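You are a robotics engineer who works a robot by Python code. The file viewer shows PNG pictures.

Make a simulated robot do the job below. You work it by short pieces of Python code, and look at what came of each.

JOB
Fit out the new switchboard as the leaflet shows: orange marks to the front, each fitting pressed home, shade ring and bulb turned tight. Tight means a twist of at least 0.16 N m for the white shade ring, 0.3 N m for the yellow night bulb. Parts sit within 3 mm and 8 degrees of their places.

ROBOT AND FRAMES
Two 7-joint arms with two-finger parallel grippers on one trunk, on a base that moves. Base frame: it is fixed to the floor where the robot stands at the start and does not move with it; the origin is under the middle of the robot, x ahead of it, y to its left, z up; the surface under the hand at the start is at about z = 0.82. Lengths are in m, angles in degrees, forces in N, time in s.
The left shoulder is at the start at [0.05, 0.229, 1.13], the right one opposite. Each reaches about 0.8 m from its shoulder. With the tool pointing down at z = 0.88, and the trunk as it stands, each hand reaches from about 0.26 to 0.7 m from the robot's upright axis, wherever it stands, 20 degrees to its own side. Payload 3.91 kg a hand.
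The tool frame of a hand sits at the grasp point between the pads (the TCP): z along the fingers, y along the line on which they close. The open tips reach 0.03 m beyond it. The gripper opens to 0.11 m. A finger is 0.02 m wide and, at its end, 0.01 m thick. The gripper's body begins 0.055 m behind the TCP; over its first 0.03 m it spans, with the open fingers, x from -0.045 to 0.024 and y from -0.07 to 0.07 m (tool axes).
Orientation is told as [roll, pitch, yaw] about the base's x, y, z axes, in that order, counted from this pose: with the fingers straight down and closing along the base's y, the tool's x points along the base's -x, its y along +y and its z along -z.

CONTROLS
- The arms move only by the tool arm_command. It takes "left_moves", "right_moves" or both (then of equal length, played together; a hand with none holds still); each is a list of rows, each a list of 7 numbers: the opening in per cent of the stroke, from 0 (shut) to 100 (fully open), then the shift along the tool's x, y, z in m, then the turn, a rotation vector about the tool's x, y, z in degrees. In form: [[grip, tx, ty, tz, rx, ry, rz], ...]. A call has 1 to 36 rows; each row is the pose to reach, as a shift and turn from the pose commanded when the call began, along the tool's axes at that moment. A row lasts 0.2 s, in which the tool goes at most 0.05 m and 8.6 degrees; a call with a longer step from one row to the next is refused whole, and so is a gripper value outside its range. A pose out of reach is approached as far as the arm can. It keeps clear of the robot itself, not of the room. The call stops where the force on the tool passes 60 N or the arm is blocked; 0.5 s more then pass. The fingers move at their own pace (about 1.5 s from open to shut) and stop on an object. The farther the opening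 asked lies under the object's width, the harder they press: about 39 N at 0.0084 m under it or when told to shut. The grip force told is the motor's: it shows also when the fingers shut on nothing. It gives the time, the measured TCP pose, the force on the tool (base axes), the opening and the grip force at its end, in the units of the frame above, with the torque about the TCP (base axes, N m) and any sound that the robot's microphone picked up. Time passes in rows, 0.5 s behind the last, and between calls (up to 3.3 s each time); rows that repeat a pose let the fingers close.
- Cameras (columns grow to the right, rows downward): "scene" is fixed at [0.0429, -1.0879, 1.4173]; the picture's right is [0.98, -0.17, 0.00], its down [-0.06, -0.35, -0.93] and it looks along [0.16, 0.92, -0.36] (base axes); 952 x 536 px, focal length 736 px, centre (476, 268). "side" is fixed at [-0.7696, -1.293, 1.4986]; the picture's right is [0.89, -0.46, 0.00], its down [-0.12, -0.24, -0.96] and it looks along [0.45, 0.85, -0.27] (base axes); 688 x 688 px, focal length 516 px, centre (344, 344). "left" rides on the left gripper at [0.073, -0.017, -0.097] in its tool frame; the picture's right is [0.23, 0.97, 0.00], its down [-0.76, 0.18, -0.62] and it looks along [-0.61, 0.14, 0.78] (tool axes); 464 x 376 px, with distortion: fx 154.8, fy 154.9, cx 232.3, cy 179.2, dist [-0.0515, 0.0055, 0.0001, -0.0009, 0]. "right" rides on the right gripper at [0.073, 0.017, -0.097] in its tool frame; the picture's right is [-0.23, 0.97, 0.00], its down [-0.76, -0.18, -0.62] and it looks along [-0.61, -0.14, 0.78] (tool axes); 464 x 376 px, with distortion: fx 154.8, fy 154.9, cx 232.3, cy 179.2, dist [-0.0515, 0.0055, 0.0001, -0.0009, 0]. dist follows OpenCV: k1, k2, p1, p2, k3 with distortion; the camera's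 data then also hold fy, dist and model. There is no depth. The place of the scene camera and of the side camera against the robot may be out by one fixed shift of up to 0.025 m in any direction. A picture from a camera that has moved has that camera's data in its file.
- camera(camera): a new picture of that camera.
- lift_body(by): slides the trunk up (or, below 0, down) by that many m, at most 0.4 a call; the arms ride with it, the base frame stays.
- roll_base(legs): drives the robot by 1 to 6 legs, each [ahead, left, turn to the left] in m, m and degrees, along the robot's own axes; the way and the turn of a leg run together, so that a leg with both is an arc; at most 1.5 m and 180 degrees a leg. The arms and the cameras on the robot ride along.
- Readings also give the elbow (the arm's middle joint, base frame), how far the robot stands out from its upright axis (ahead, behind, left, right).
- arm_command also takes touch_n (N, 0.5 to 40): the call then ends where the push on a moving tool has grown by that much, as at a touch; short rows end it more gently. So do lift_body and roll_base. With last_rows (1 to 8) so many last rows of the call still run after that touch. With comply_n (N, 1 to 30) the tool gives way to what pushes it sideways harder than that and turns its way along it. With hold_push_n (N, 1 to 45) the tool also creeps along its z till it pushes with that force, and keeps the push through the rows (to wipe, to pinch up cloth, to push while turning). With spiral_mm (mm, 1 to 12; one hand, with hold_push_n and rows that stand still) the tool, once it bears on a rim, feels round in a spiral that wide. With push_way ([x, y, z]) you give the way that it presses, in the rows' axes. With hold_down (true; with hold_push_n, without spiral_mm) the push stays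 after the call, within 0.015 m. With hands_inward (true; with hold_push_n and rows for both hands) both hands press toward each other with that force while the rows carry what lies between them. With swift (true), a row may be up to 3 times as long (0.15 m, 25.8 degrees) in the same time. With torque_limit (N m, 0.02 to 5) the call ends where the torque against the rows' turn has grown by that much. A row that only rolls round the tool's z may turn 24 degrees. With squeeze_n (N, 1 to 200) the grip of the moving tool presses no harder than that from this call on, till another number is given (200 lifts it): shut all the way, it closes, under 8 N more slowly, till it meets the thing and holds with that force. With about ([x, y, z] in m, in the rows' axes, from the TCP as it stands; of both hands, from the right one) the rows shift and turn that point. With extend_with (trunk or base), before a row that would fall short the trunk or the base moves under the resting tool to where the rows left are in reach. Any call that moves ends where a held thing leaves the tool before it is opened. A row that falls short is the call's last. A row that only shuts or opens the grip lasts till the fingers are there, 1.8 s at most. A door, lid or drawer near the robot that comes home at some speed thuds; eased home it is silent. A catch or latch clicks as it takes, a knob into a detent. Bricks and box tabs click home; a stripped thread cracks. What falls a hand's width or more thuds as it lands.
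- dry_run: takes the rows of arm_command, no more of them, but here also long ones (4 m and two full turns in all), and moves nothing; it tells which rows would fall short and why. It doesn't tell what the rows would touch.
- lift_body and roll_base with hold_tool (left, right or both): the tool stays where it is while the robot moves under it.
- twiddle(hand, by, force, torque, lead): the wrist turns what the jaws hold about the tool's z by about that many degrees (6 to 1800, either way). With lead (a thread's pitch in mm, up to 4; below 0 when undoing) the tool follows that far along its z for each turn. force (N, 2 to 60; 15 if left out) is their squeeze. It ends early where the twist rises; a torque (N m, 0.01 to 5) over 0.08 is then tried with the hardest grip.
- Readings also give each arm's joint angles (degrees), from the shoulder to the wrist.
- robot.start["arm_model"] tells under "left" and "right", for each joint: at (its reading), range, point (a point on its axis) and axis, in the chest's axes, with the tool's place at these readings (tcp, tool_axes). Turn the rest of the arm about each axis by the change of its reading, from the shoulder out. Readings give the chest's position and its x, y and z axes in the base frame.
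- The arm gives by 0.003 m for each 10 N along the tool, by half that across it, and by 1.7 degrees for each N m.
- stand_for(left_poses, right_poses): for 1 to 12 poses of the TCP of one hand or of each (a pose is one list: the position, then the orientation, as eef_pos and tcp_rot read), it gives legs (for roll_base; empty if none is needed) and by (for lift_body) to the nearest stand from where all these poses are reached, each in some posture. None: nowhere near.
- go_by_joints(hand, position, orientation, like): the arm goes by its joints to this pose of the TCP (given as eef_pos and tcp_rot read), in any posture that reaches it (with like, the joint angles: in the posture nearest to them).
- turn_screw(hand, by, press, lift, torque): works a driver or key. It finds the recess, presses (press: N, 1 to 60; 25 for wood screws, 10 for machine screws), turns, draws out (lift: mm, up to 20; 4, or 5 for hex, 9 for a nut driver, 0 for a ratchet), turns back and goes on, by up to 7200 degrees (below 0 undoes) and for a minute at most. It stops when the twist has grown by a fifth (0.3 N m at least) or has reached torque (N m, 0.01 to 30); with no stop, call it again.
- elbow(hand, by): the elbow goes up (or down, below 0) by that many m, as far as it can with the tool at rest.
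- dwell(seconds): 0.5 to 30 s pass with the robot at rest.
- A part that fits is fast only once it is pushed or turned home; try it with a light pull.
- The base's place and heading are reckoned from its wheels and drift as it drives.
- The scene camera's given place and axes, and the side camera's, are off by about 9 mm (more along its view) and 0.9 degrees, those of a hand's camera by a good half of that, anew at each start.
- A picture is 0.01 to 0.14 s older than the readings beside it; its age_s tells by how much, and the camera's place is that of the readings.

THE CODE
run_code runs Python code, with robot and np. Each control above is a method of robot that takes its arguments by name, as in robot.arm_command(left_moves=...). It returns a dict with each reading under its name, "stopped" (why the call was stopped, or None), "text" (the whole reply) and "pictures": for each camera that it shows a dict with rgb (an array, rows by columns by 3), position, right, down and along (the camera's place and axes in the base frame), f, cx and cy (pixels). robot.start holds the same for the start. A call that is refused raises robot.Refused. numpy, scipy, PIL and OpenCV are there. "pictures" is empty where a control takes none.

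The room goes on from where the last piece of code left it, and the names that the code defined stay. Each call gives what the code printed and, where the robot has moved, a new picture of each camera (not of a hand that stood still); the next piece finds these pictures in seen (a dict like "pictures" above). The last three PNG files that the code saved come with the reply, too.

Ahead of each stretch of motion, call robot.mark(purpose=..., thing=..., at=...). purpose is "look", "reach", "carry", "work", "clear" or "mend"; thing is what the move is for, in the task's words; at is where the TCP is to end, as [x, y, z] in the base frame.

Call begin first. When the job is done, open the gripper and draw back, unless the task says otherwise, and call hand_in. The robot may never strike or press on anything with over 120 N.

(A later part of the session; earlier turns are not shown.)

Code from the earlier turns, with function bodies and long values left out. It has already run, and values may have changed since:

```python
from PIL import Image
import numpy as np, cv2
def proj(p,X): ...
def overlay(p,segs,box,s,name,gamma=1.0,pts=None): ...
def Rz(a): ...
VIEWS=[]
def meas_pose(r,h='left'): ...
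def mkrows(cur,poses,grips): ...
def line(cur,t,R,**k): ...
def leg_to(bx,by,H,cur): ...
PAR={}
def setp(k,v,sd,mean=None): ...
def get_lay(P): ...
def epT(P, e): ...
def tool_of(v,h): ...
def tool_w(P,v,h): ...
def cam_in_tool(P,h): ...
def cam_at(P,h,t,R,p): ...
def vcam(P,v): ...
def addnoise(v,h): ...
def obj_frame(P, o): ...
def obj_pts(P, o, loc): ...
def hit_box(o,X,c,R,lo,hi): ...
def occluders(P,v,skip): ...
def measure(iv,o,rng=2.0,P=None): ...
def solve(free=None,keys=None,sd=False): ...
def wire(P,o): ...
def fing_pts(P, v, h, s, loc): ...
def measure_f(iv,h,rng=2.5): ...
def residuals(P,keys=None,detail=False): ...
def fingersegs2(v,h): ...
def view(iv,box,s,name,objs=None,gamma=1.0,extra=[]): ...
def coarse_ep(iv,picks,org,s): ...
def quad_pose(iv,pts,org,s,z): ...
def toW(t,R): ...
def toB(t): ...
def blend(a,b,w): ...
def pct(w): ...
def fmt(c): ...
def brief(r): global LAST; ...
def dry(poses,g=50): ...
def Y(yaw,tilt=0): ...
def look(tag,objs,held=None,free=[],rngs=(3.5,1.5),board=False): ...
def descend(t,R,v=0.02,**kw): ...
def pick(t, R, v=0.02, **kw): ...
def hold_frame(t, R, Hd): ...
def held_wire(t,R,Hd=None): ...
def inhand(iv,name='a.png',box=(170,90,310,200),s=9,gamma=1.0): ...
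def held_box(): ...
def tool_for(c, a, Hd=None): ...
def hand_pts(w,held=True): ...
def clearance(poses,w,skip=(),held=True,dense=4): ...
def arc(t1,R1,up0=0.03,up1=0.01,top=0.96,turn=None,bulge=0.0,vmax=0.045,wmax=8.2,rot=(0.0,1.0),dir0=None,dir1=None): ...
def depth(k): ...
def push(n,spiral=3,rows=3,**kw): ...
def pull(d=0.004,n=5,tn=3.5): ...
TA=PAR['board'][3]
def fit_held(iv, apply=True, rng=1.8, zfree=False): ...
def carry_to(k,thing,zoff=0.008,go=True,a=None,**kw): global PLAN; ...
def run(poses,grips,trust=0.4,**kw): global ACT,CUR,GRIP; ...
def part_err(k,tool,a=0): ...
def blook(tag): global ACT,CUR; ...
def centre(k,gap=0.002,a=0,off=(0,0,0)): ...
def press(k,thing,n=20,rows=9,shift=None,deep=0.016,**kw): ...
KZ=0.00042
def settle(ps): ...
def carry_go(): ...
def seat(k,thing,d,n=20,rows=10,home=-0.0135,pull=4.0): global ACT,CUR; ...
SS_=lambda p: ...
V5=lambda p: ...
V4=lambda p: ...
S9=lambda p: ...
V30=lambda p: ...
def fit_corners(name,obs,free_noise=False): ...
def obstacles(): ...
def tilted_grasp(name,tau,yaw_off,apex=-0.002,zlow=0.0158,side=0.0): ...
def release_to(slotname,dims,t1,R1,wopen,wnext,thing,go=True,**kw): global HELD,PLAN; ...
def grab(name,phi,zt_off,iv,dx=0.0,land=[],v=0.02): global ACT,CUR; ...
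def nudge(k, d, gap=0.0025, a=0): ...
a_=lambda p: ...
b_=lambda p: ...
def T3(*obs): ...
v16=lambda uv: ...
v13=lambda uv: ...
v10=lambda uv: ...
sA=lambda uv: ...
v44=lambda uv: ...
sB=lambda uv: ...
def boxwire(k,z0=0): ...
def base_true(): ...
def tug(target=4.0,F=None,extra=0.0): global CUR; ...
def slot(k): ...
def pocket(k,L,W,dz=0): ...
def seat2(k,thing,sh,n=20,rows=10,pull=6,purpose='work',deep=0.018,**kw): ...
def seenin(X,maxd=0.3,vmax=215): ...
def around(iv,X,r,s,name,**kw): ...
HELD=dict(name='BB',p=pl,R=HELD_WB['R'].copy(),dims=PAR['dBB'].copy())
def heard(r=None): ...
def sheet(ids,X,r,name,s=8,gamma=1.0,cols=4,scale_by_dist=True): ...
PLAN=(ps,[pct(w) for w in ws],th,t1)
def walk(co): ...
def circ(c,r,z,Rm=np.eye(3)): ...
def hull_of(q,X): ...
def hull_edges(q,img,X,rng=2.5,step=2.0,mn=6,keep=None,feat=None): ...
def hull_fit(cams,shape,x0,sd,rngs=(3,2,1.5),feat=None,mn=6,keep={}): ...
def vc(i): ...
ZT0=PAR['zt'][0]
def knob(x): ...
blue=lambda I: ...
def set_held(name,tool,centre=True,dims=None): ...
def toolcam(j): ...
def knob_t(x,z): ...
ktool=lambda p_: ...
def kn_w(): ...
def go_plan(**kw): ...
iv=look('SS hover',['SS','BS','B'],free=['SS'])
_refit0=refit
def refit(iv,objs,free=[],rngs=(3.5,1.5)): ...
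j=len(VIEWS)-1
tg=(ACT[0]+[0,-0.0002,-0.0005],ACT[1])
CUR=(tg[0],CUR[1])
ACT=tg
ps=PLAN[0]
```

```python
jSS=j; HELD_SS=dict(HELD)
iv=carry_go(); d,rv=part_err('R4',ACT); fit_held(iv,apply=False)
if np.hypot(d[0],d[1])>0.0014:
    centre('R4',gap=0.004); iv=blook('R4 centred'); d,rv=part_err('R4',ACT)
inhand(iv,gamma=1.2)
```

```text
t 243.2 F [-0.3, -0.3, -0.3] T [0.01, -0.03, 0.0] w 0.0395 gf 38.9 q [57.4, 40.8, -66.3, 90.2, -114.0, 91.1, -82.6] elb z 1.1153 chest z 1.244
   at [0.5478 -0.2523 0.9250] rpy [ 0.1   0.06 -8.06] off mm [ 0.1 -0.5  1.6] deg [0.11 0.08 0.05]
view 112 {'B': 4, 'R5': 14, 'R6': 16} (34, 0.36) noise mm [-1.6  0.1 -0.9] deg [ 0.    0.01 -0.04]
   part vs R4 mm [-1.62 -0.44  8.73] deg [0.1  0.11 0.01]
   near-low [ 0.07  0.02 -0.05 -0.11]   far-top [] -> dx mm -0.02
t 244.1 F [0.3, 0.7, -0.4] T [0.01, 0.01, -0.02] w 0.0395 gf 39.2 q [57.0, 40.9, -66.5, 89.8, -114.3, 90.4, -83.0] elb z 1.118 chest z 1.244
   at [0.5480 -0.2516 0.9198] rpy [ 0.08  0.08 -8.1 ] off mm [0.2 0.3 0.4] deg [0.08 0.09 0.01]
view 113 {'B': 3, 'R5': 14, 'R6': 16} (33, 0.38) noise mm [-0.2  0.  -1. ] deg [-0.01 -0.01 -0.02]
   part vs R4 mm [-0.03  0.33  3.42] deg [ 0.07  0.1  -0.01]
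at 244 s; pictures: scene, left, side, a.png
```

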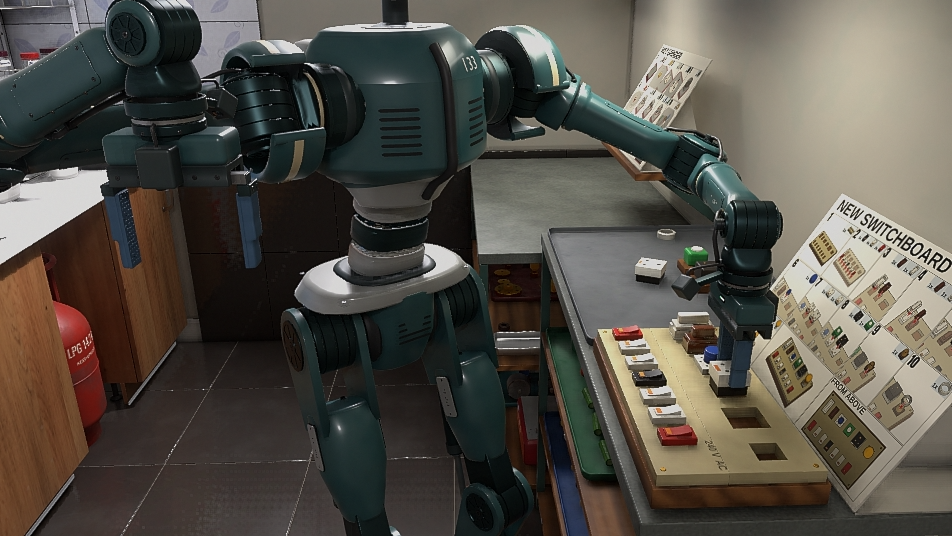

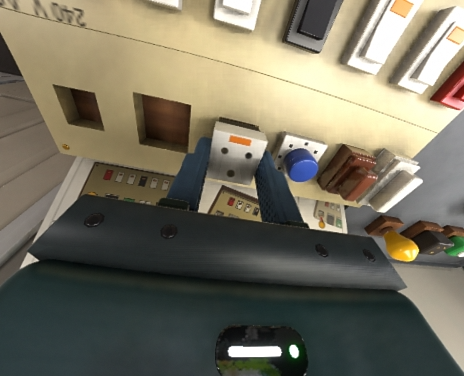

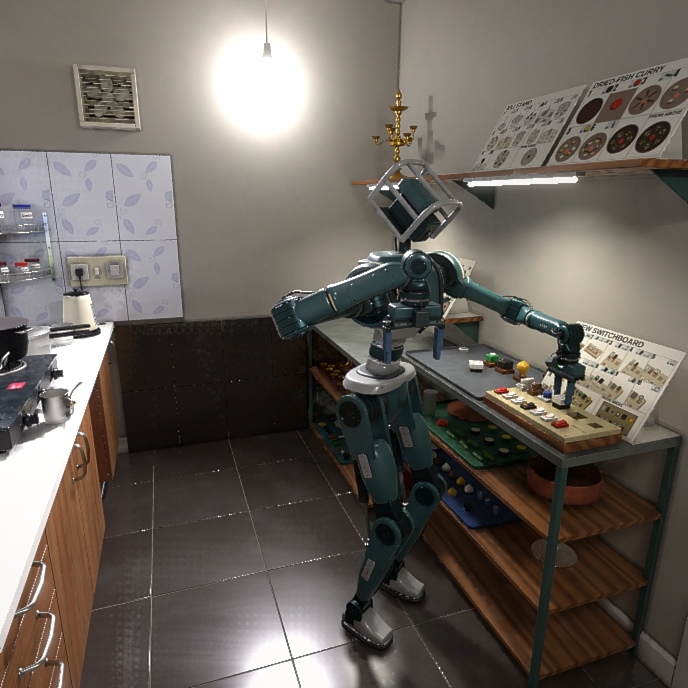

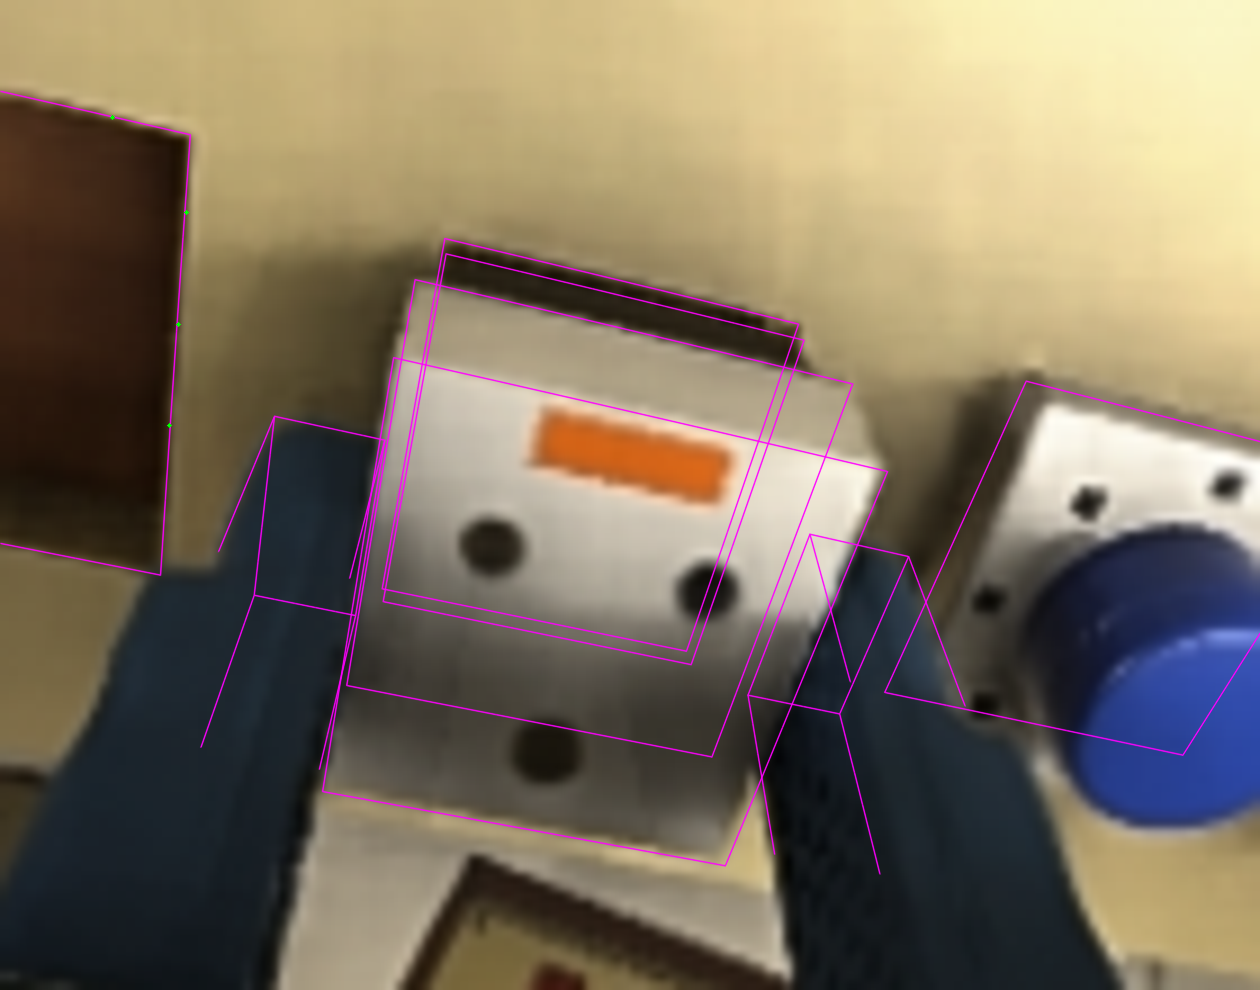

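```python
r,iv,d,f=seat2('R4','small socket',(-d[0]-0.0001,-d[1]+0.0004),rows=10,pull=6); print(heard()); dSS=d; ivSS=iv
p=PAR['BS']; t1=np.array([p[0],p[1],ZT0+0.0185+0.03+0.035]); SSD=(.044,.0405,.019)
if f is not None:
    release_to('R4',SSD,t1,Y(p[2]),0.049,0.070,'big socket',go=False,top=0.975,up0=0.035,turn=-27,bulge=0.0)
    print(dry(PLAN[0]+[(t1-[0,0,0.035],Y(p[2]))]))
```

```text
t 246.2 F [-0.3, 4.2, 20.0] T [0.31, 0.11, -0.04] w 0.0395 gf 38.8 q [55.8, 40.1, -67.3, 87.7, -115.3, 88.4, -83.8] elb z 1.1119 chest z 1.2425 left_mean force: [-0.13, 3.06, 13.43] heard: snap
   at [0.5483 -0.2523 0.9022] rpy [ 0.09  0.08 -8.04] off mm [  0.6  -0.7 -16.7] deg [0.08 0.08 0.06]
view 114 {'B': 3, 'R5': 13, 'R6': 16} (32, 0.25) noise mm [-0.6  0.6 -0. ] deg [ 0.03 -0.   -0.03]
   part vs R4 mm [ -0.06   0.35 -13.28] deg [0.13 0.12 0.04]
t 246.9 F [1.9, -1.4, -1.8] T [0.03, -0.02, 0.05] w 0.0395 gf 38.9 q [55.9, 40.4, -67.4, 88.4, -115.3, 88.5, -83.4] elb z 1.11 chest z 1.2433
   at [0.5483 -0.2522 0.9022] rpy [ 0.1   0.07 -8.04] off mm [ 0.5 -0.6 -2.5] deg [0.07 0.06 0.05]
   pull -1.8 N, rose 0.0 mm
[]
16 {'R4': (4.0, 0), 'R3': (5.8, 1), 'board': (9.0, 0), 'BS': (22.4, 15), 'R2': (33.9, 3)} every row is in reach
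every row is in reach
at 247 s; pictures: scene, left, side
```

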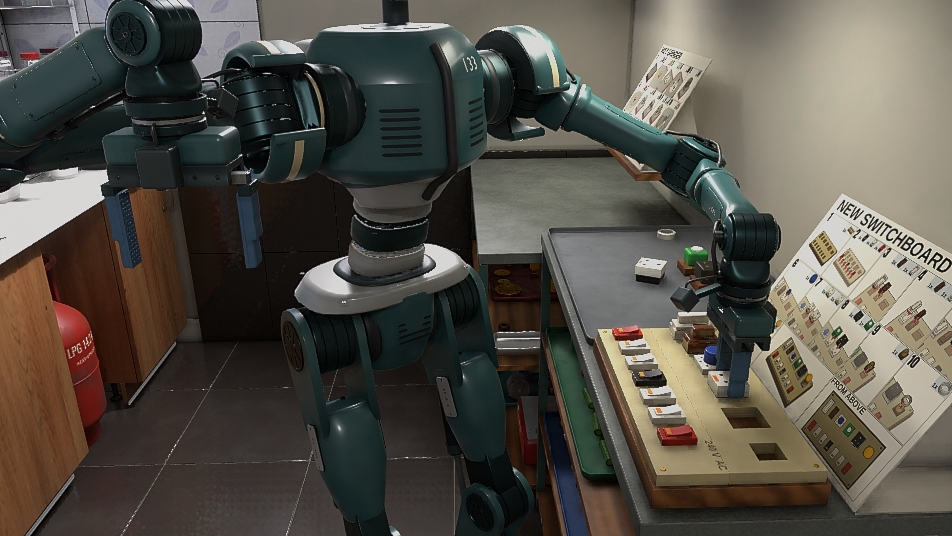

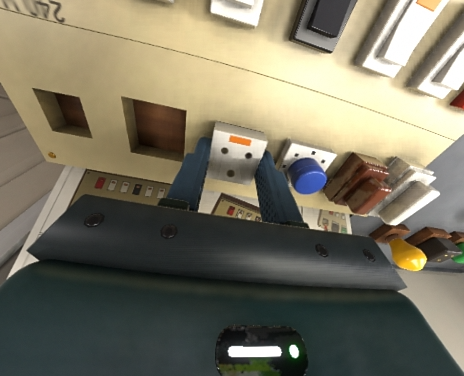

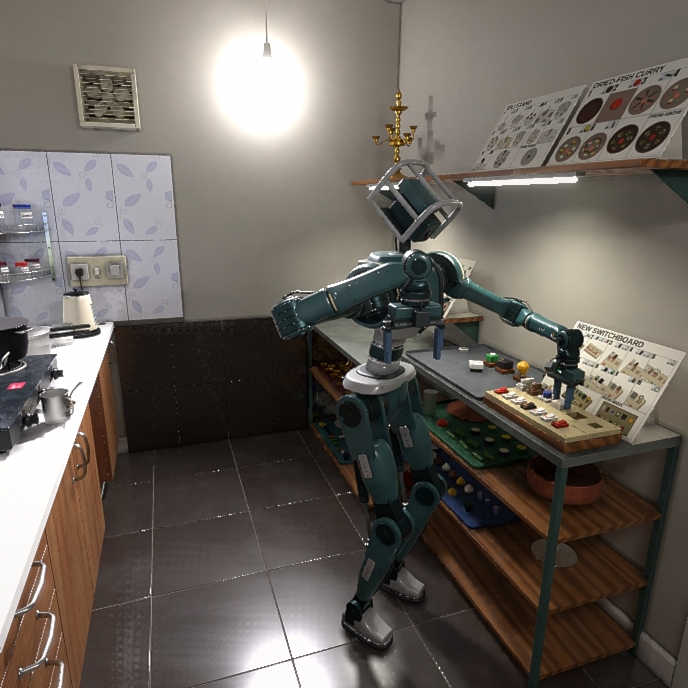

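```python
go_plan(); print(heard())
iv=look('BS hover',['BS'],free=[])
view(iv,(150,70,330,210),7,'a.png',gamma=1.3)
p=PAR['BS']; t=np.array([p[0],p[1],ZT0+0.0185+0.03]); print(clearance([(t,Y(p[2]))],0.070), dry([(t,Y(p[2]))]))
```

```text
t 251.2 F [0.3, 0.0, 0.4] T [-0.01, -0.02, 0.01] w 0.0692 gf 0.1 q [42.7, 123.1, -103.3, 116.9, -88.4, 31.3, -164.7] elb z 1.351 chest z 1.2444
   at [0.6424 0.2534 0.9076] rpy [  0.07   0.17 -35.77] off mm [ 1.3  0.9 -0.9] deg [ 0.15  0.1  -0.15]
[]
view 115 {'BS': 16} (16, 0.17) noise mm [-0.3  0.1  0. ] deg [0. 0. 0.]
{'BS': (8.5, 0), 'GP': (49.6, 0), 'BP': (66.7, 0), 'BU': (113.9, 0), 'wall': (201.3, 0)} every row is in reach
at 251 s; pictures: scene, left, side, a.png
```

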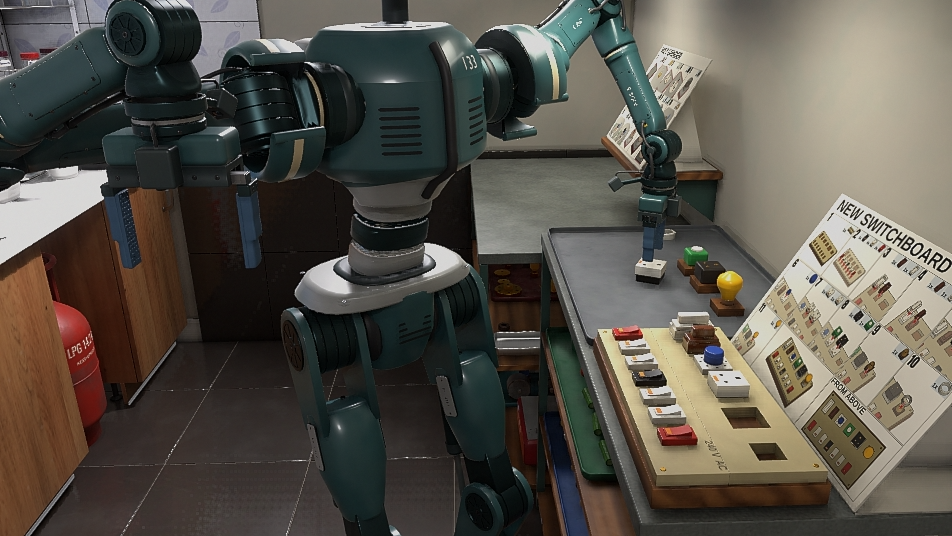

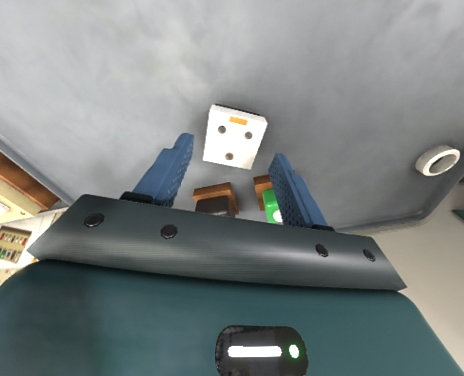

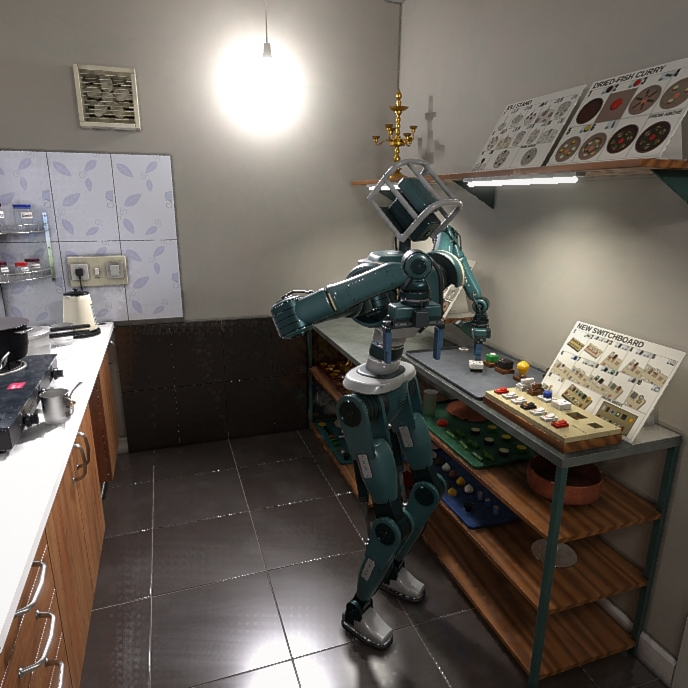

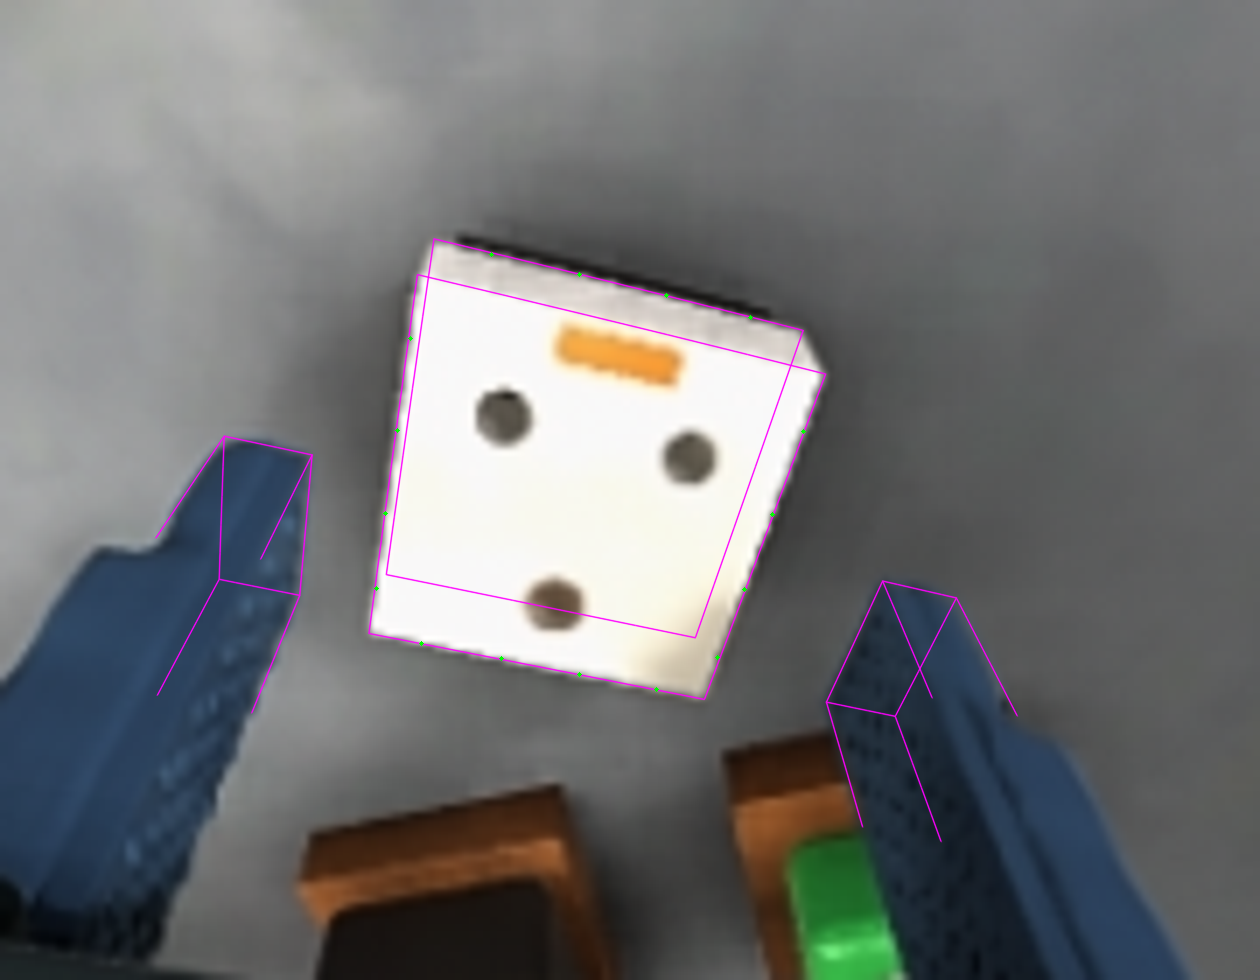

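```python
j=grab('BS',0,0.0185,iv); jBS=j
fit_held(j,rng=2.5); inhand(j,box=(150,70,330,210),s=7,gamma=1.3); HELD_BS=dict(HELD)
carry_to('R5','big socket',go=False,top=0.985,up0=0.04,up1=0.02,turn=27,bulge=-0.01)
ps=PLAN[0]; print(dry(ps+[(ps[-1][0]-[0,0,0.032],ps[-1][1])],0))
```

```text
t 253.3 F [-0.1, -0.2, 0.9] T [0.0, -0.01, 0.0] w 0.0514 gf 38.6 q [41.9, 117.0, -106.8, 113.4, -92.6, 26.7, -159.9] elb z 1.3329 chest z 1.2444 left_mean force: [0.06, 0.18, 0.38]
   at [0.6432 0.2513 0.8740] rpy [ 6.000e-02 -3.000e-02 -3.572e+01] off mm [ 2.2 -1.1  0.5] deg [ 0.03 -0.06 -0.09]
held BS [ 1.6  0.  48.8]
   near-low [0.06 0.06 0.21 0.11]   far-top [0.69 0.47 0.41 0.72] -> dx mm 0.33
18 {'board': (8.0, 17), 'R4': (13.5, 17), 'R2': (30.6, 12), 'R3': (31.2, 13), 'R1': (32.5, 11)} every row is in reach
every row is in reach
at 253 s; pictures: scene, left, side, a.png
```

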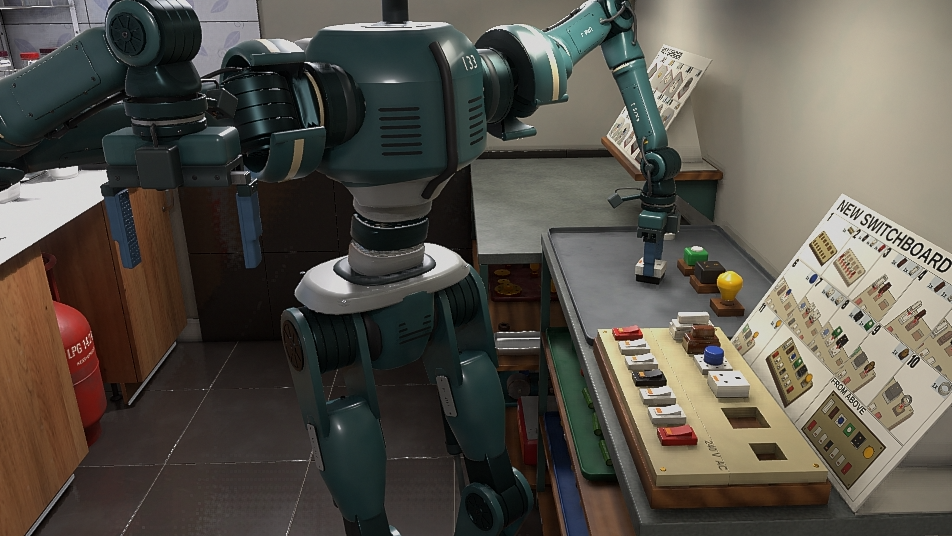

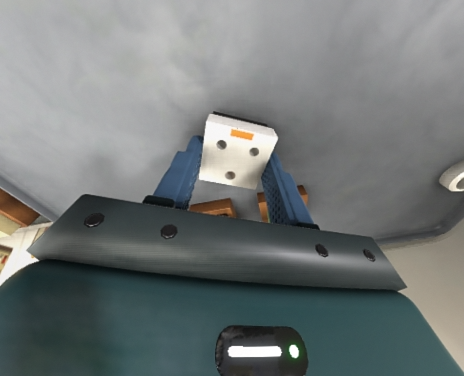

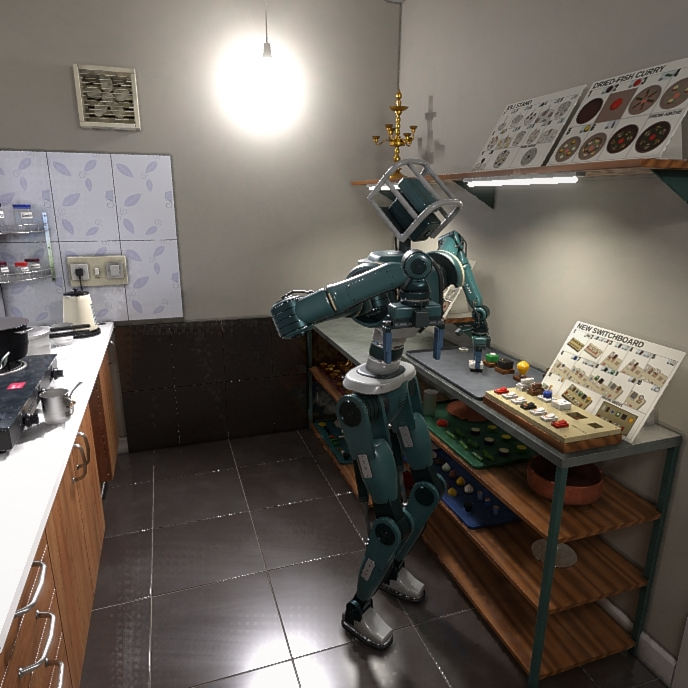

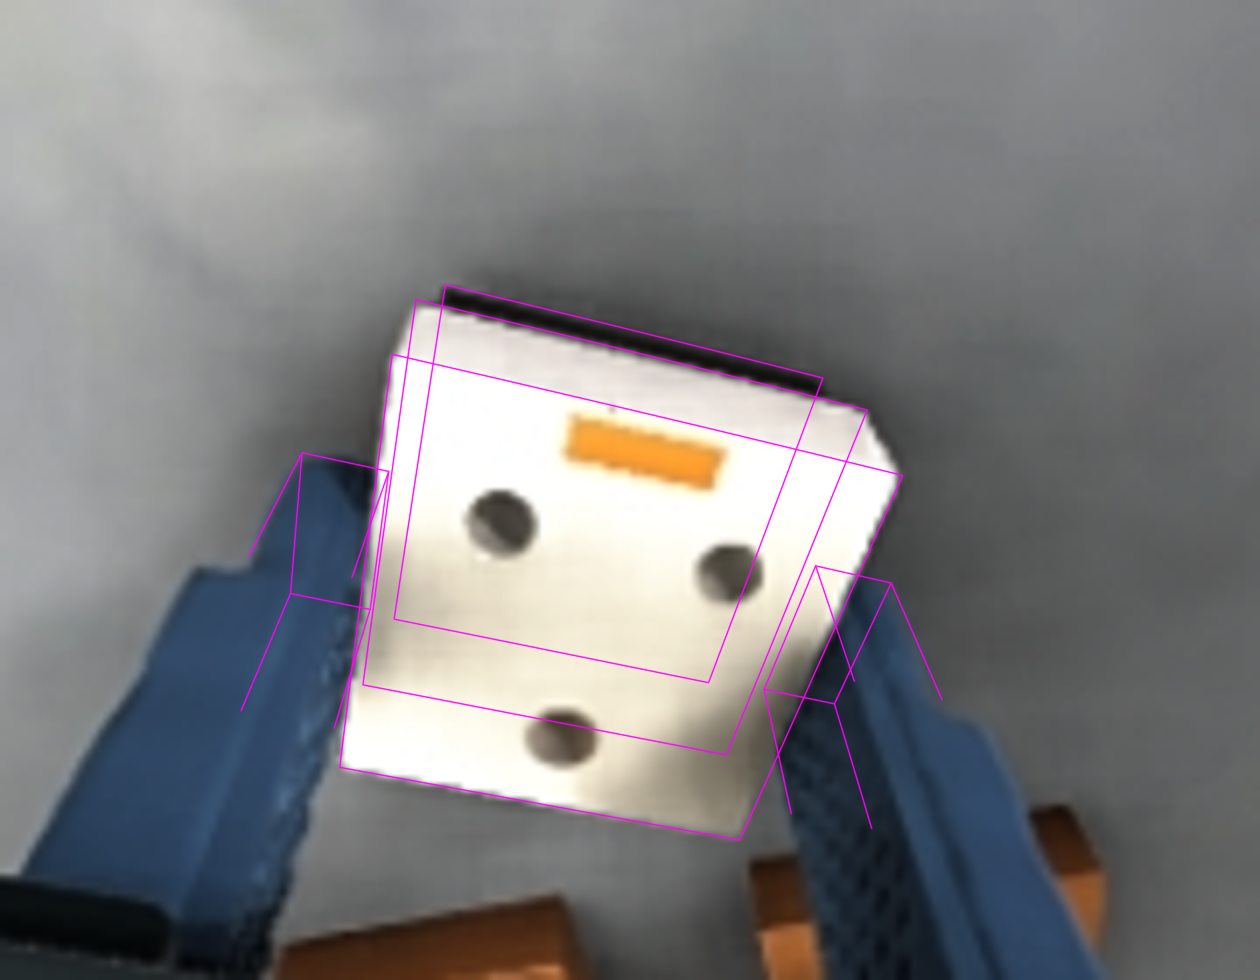

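```python
iv=carry_go(); d,rv=part_err('R5',ACT); fit_held(iv,apply=False)
if np.hypot(d[0],d[1])>0.0014:
    centre('R5',gap=0.004); iv=blook('R5 centred'); d,rv=part_err('R5',ACT)
view(iv,(60,40,360,210),4.2,'a.png',gamma=1.2,extra=held_wire(*ACT)+pocket('R4',.044,.0405,0.019))
```

```text
t 257.4 F [0.6, 0.6, -0.2] T [0.0, 0.0, -0.02] w 0.0514 gf 38.7 q [61.2, 27.8, -65.4, 73.3, -117.1, 91.8, -87.1] elb z 1.1149 chest z 1.2441
   at [0.5367 -0.3209 0.9252] rpy [ 0.02 -0.13 -8.09] off mm [-2.1 -1.6  1.5] deg [ 0.   -0.11  0.02]
view 117 {'B': 4, 'R6': 15} (19, 0.38) noise mm [-1.4  1.2  0. ] deg [-0.    0.02 -0.  ]
   part vs R5 mm [-3.29 -0.87  9.56] deg [ 0.01 -0.08  0.02]
   near-low [-0.33 -0.15 -0.11 -0.2 ]   far-top [0.54 0.33 0.36] -> dx mm 0.09
t 258.3 F [0.1, 0.3, -0.4] T [-0.03, -0.03, 0.0] w 0.0514 gf 38.1 q [60.7, 28.1, -65.6, 72.8, -117.3, 91.0, -87.7] elb z 1.1133 chest z 1.2441
   at [0.5399 -0.3180 0.9180] rpy [ 0.06 -0.02 -8.05] off mm [ 1.1  1.3 -1.6] deg [0.06 0.01 0.06]
view 118 {'B': 4, 'R6': 15} (19, 0.49) noise mm [-1.1  0.2  0.6] deg [-0.02  0.02  0.  ]
   part vs R5 mm [-0.27  1.46  2.97] deg [0.03 0.02 0.07]
at 258 s; pictures: scene, left, side, a.png
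```

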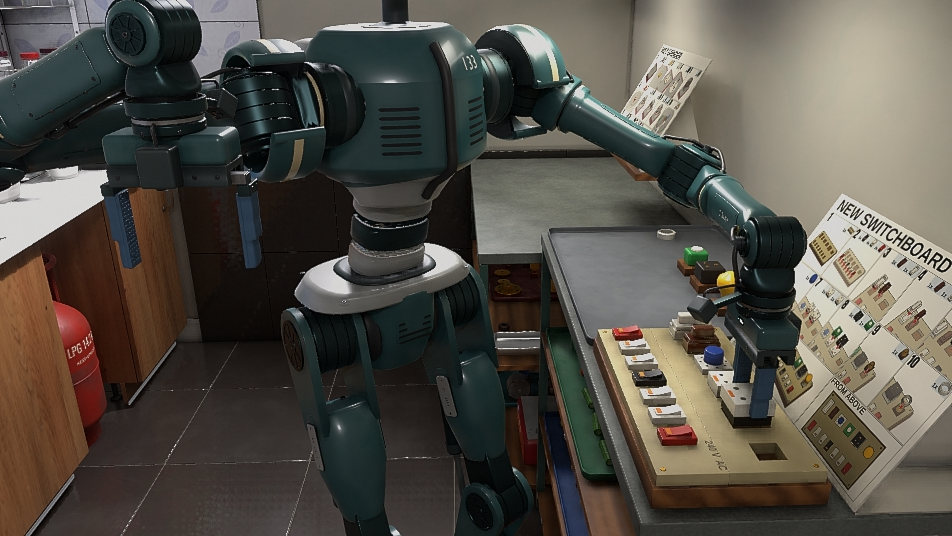

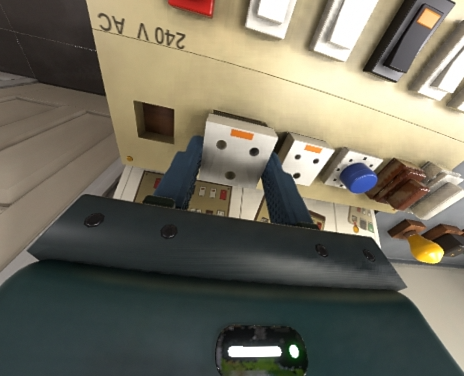

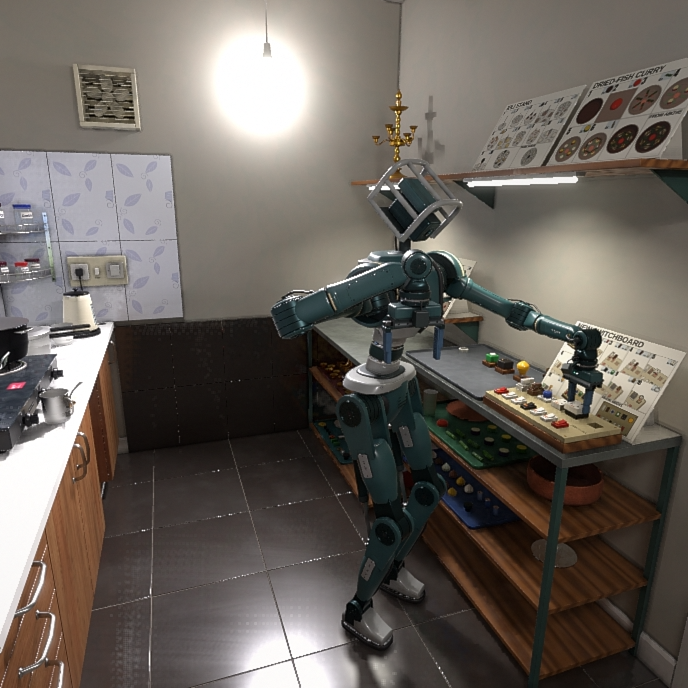

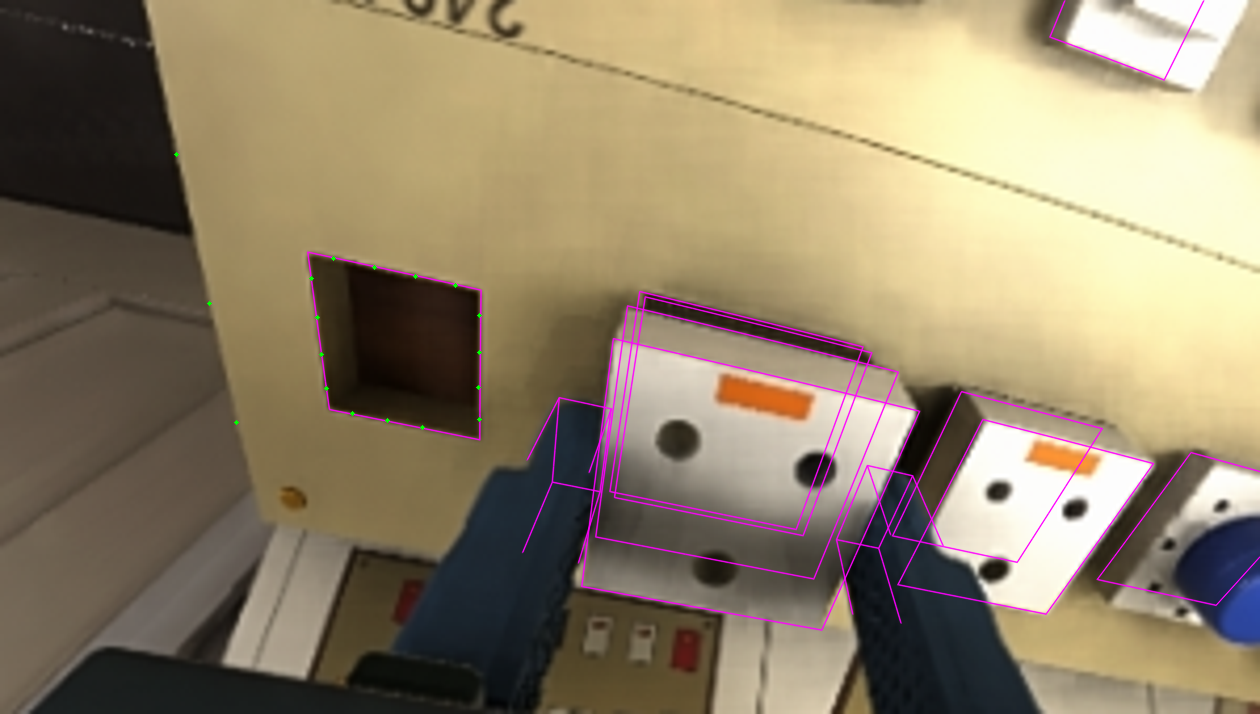

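```python
r,iv,d,f=seat2('R5','big socket',(-d[0]-0.0001,-d[1]+0.0002),rows=10,pull=6.5); print(heard()); dBS=d; ivBS=iv
for nm in('GP','BP'):
    X=np.r_[PAR[nm][:2],0.862]; L=seenin(X,0.26); print(nm,L)
    sheet([l[0] for l in sorted(L,key=lambda l:l[3])[:12]],X,0.05,'a.png' if nm=='GP' else 'b.png',gamma=0.9 if nm=='GP' else 0.55)
```

```text
t 260.4 F [0.3, 7.5, 18.4] T [0.3, 0.08, 0.0] w 0.0514 gf 38.4 q [59.8, 26.9, -66.4, 70.0, -117.9, 88.9, -88.9] elb z 1.1079 chest z 1.2442 left_mean force: [-0.02, 5.61, 13.3] heard: snap
   at [0.5407 -0.3192 0.9027] rpy [ 0.16  0.02 -8.1 ] off mm [  1.9  -0.1 -15.9] deg [ 0.15  0.03 -0.  ]
view 119 {'B': 4, 'R6': 14} (18, 0.46) noise mm [-1.9  0.3 -0.2] deg [-0.01  0.02 -0.01]
   part vs R5 mm [ -0.12   0.5  -13.1 ] deg [ 0.15  0.06 -0.  ]
t 261.1 F [-0.7, 3.4, 0.0] T [0.04, 0.02, 0.01] w 0.0514 gf 38.9 q [59.8, 27.3, -66.4, 70.7, -117.8, 89.0, -88.5] elb z 1.1067 chest z 1.2447
   at [0.5407 -0.3192 0.9028] rpy [ 0.16  0.03 -8.1 ] off mm [ 1.9 -0.3 -2.5] deg [ 0.14  0.04 -0.  ]
   pull 0.0 N, rose 0.0 mm
[]
GP [(10, 'drive1', [154.0, 63.0], 0.246), (13, 'drive2', [186.0, 74.0], 0.234), (16, 'RB hover', [266.0, 73.0], 0.133), (18, 'RB gripped', [276.0, 77.0], 0.103), (30, 'W4 hover', [49.0, 88.0], 0.197), (44, 'W2 hover', [155.0, 200.0], 0.221), (49, 'W3 hover', [271.0, 196.0], 0.202), (55, 'RA hover', [90.0, 40.0], 0.165), (56, 'RA gripped', [36.0, 41.0], 0.141), (60, 'WB hover', [39.0, 126.0], 0.231), (86, 'BC hover', [241.0, 48.0], 0.14), (87, 'BC gripped', [247.0, 48.0], 0.099), (88, 'BC regripped', [245.0, 48.0], 0.101), (115, 'BS hover', [280.0, 208.0], 0.217)]
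BP [(44, 'W2 hover', [77.0, 164.0], 0.234), (45, 'W2 gripped', [50.0, 184.0], 0.215), (49, 'W3 hover', [309.0, 130.0], 0.164), (50, 'W3 gripped', [325.0, 148.0], 0.133), (55, 'RA hover', [221.0, 69.0], 0.134), (56, 'RA gripped', [211.0, 75.0], 0.1)]
at 261 s; pictures: scene, left, side, a.png, b.png
```

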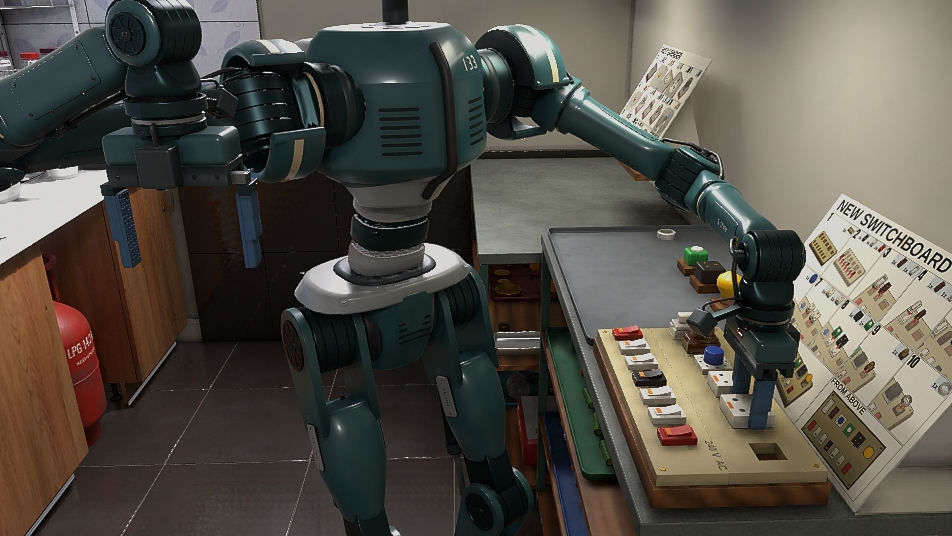

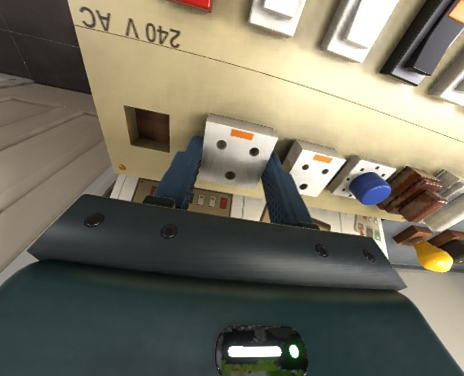

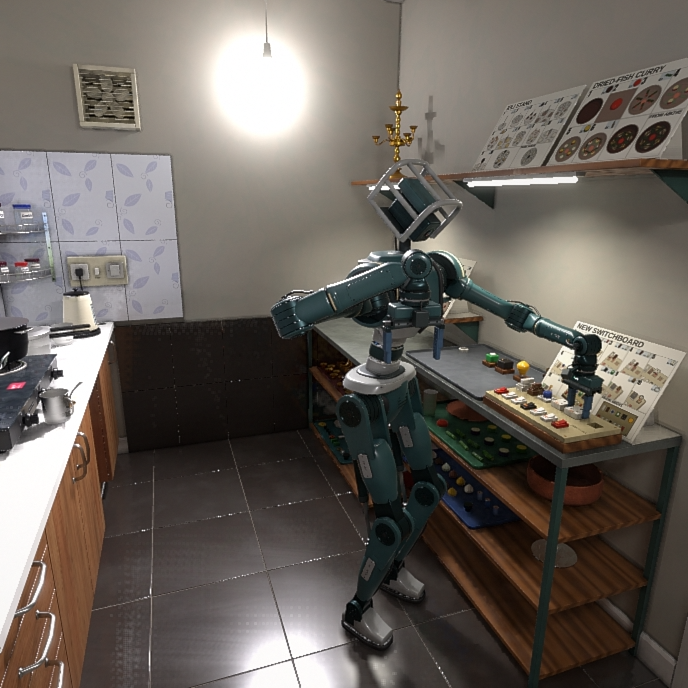

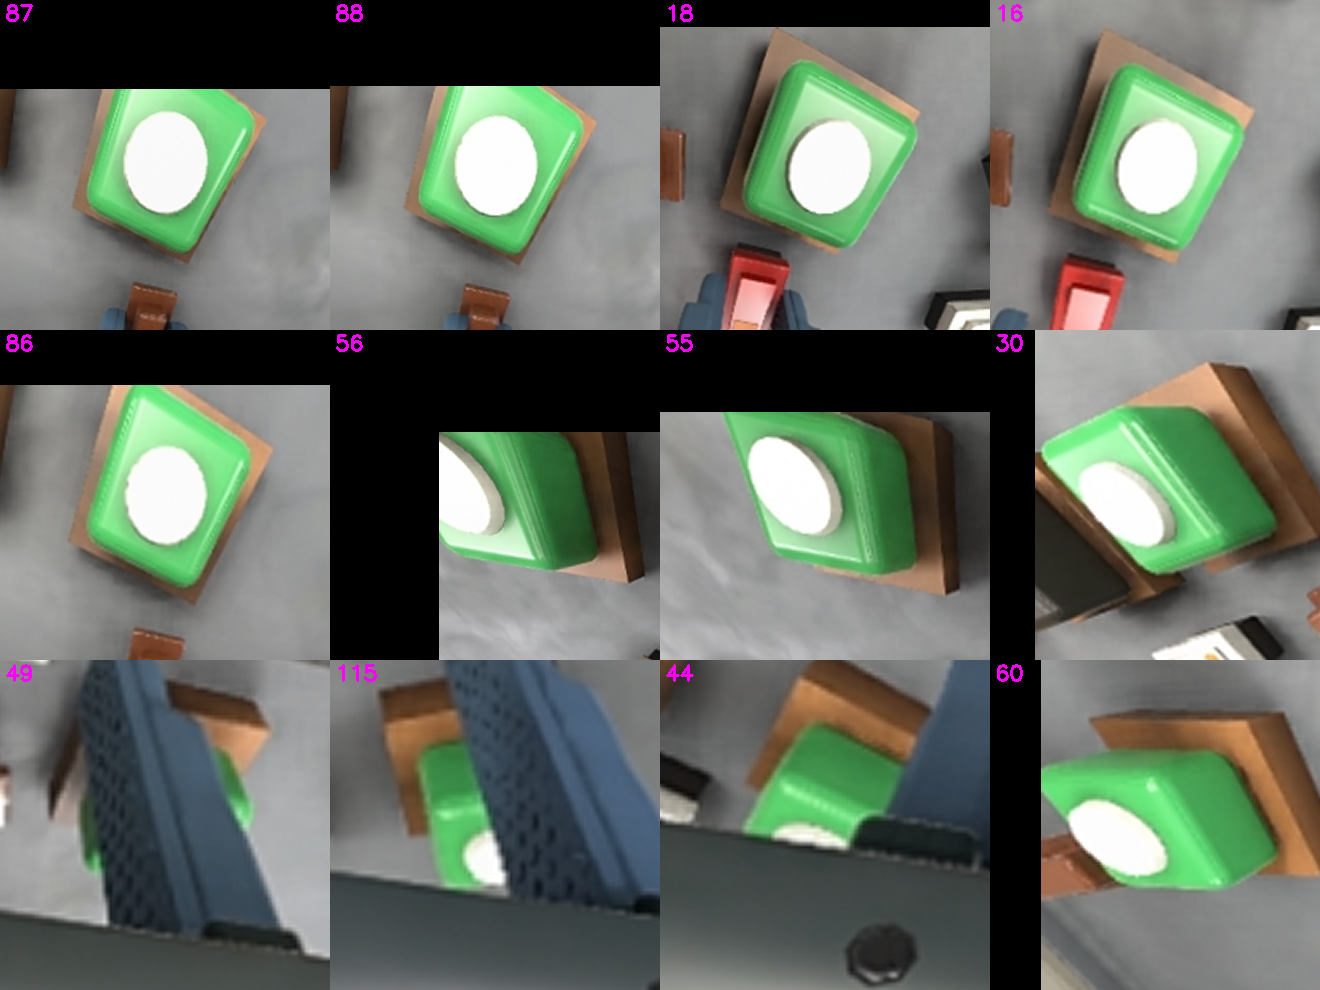

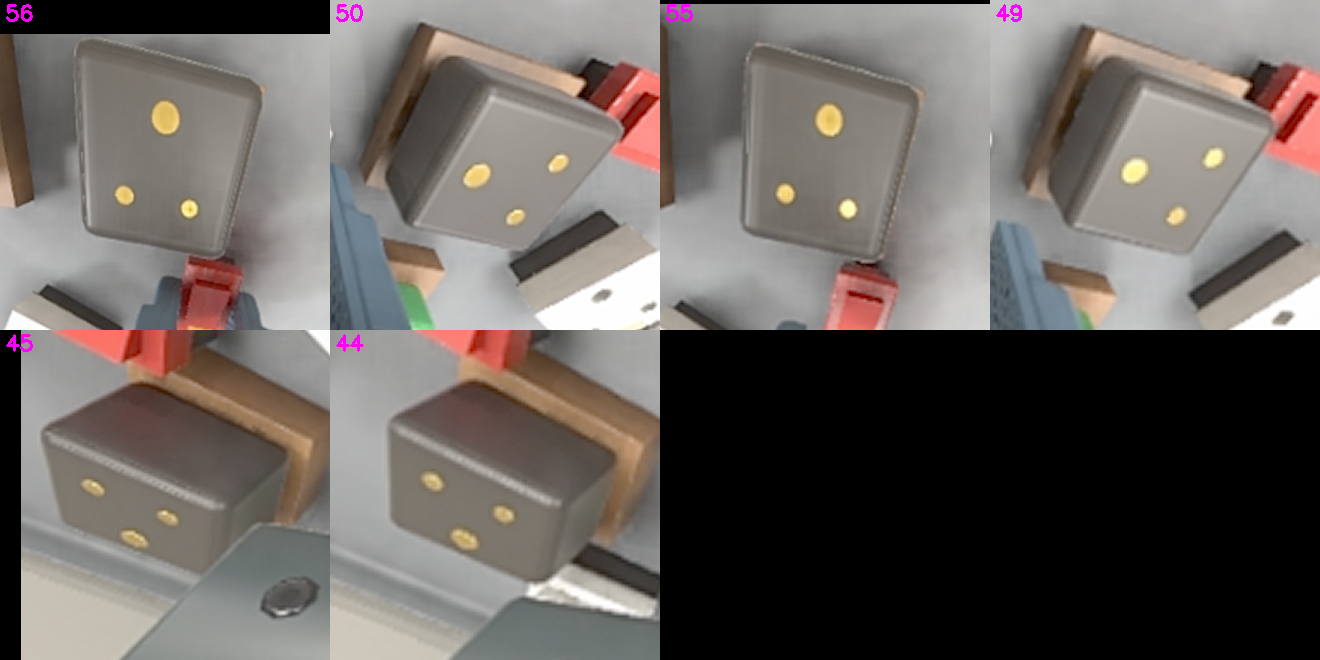

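```python
p=(CUR[0]+[0,0.0004,0.0012],CUR[1]); z0=toW(*meas_pose(LAST))[0][2]
r=run([p,p],0,trust=0.0); f=r['left_force'][2]; print(f,(ACT[0][2]-z0)*1000,heard())
CUR=(np.array([p[0][0],p[0][1],ACT[0][2]-f*KZ]),CUR[1])
def rbox(L,W,z0,z1,rc,rt=None,n=5):
    # rounded box, local points; top edges rounded too
    rt=rc if rt is None else rt; P_=[]; th=np.linspace(0,np.pi/2,n)
    for z,ins in [(z0,0)]+[(z1-rt+rt*np.sin(u),rt*(1-np.cos(u))) for u in th]:
        for k,(sx,sy) in enumerate([(1,1),(-1,1),(-1,-1),(1,-1)]):
            an=th+k*np.pi/2; P_+=[[sx*(L/2-rc)+max(rc-ins,1e-4)*np.cos(a_),sy*(W/2-rc)+max(rc-ins,1e-4)*np.sin(a_),z] for a_ in an]
    return np.array(P_)
def plug_w(x): return np.array([x[0],x[1],ZT0])+rbox(x[3],x[4],x[5],x[6],x[7])@Rz(x[2]).T
def rings(X,n=20): X=X.reshape(-1,n,3); return [np.r_[X[k],X[k][:1]] for k in (0,1,len(X)-1)]
green=lambda I:(I[...,1]-0.5*(I[...,0]+I[...,2]))
def showfit(ids,X,ob,segs,r,name,gamma=1.0):
    ims=[]
    for n_,i in enumerate(ids):
        q=vc(i)[0]; uv=proj(q,X); rr=r*q['f']/((X-q['position'])@q['along']); b=(int(uv[0]-rr),int(uv[1]-rr),int(uv[0]-rr)+int(2*rr),int(uv[1]-rr)+int(2*rr))
        overlay(q,segs,b,420/int(2*rr),'x.png',gamma,list(ob[n_]) if ob else []); ims.append(np.asarray(Image.open('x.png').convert('RGB').resize((420,420))))
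    while len(ims)%3: ims.append(np.zeros_like(ims[0]))
    Image.fromarray(np.vstack([np.hstack(ims[k:k+3]) for k in range(0,len(ims),3)])).save(name)
ids=[16,18,86,30,55,60]
GPx,ob=hull_fit([vc(i) for i in ids],plug_w,[0.749,0.2757,TA,.042,.038,.016,.046,.004],[.003,.003,3,.003,.003,.003,.003,.002],rngs=(5,3,2),feat=green,mn=15)
showfit(ids,np.r_[GPx[:2],0.858],ob,rings(plug_w(GPx)),0.05,'a.png')
ids=[55,56,49,50,44,45]
BPx,ob=hull_fit([vc(i) for i in ids],plug_w,[0.7365,0.187,TA,.047,.047,.016,.048,.004],[.003,.003,3,.003,.003,.003,.003,.002],rngs=(4,2.5,1.5),mn=15)
showfit(ids,np.r_[BPx[:2],0.858],ob,rings(plug_w(BPx)),0.05,'b.png',0.6)
```

```text
t 261.6 F [-0.2, 2.7, -1.8] T [0.04, -0.01, 0.0] w 0.0514 gf 38.7 q [59.8, 27.3, -66.5, 70.8, -117.8, 89.0, -88.5] elb z 1.1067 chest z 1.2449
   at [0.5407 -0.3192 0.9028] rpy [ 0.15  0.03 -8.1 ] off mm [ 1.9 -0.7 -1.2] deg [ 0.11  0.03 -0.  ]
-1.8 0.0017768027320563817 []
fit [0.74918, 0.27631, -8.12409, 0.04134, 0.03971, 0.01948, 0.04588, 0.00594] n [119, 123, 114, 104, 74, 86] med 0.23
fit [0.73652, 0.18642, -8.11052, 0.04729, 0.04564, 0.01756, 0.04729, 0.00344] n [131, 179, 85, 118, 93, 93] med 0.3
at 262 s; pictures: scene, side, a.png, x.png, b.png
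```

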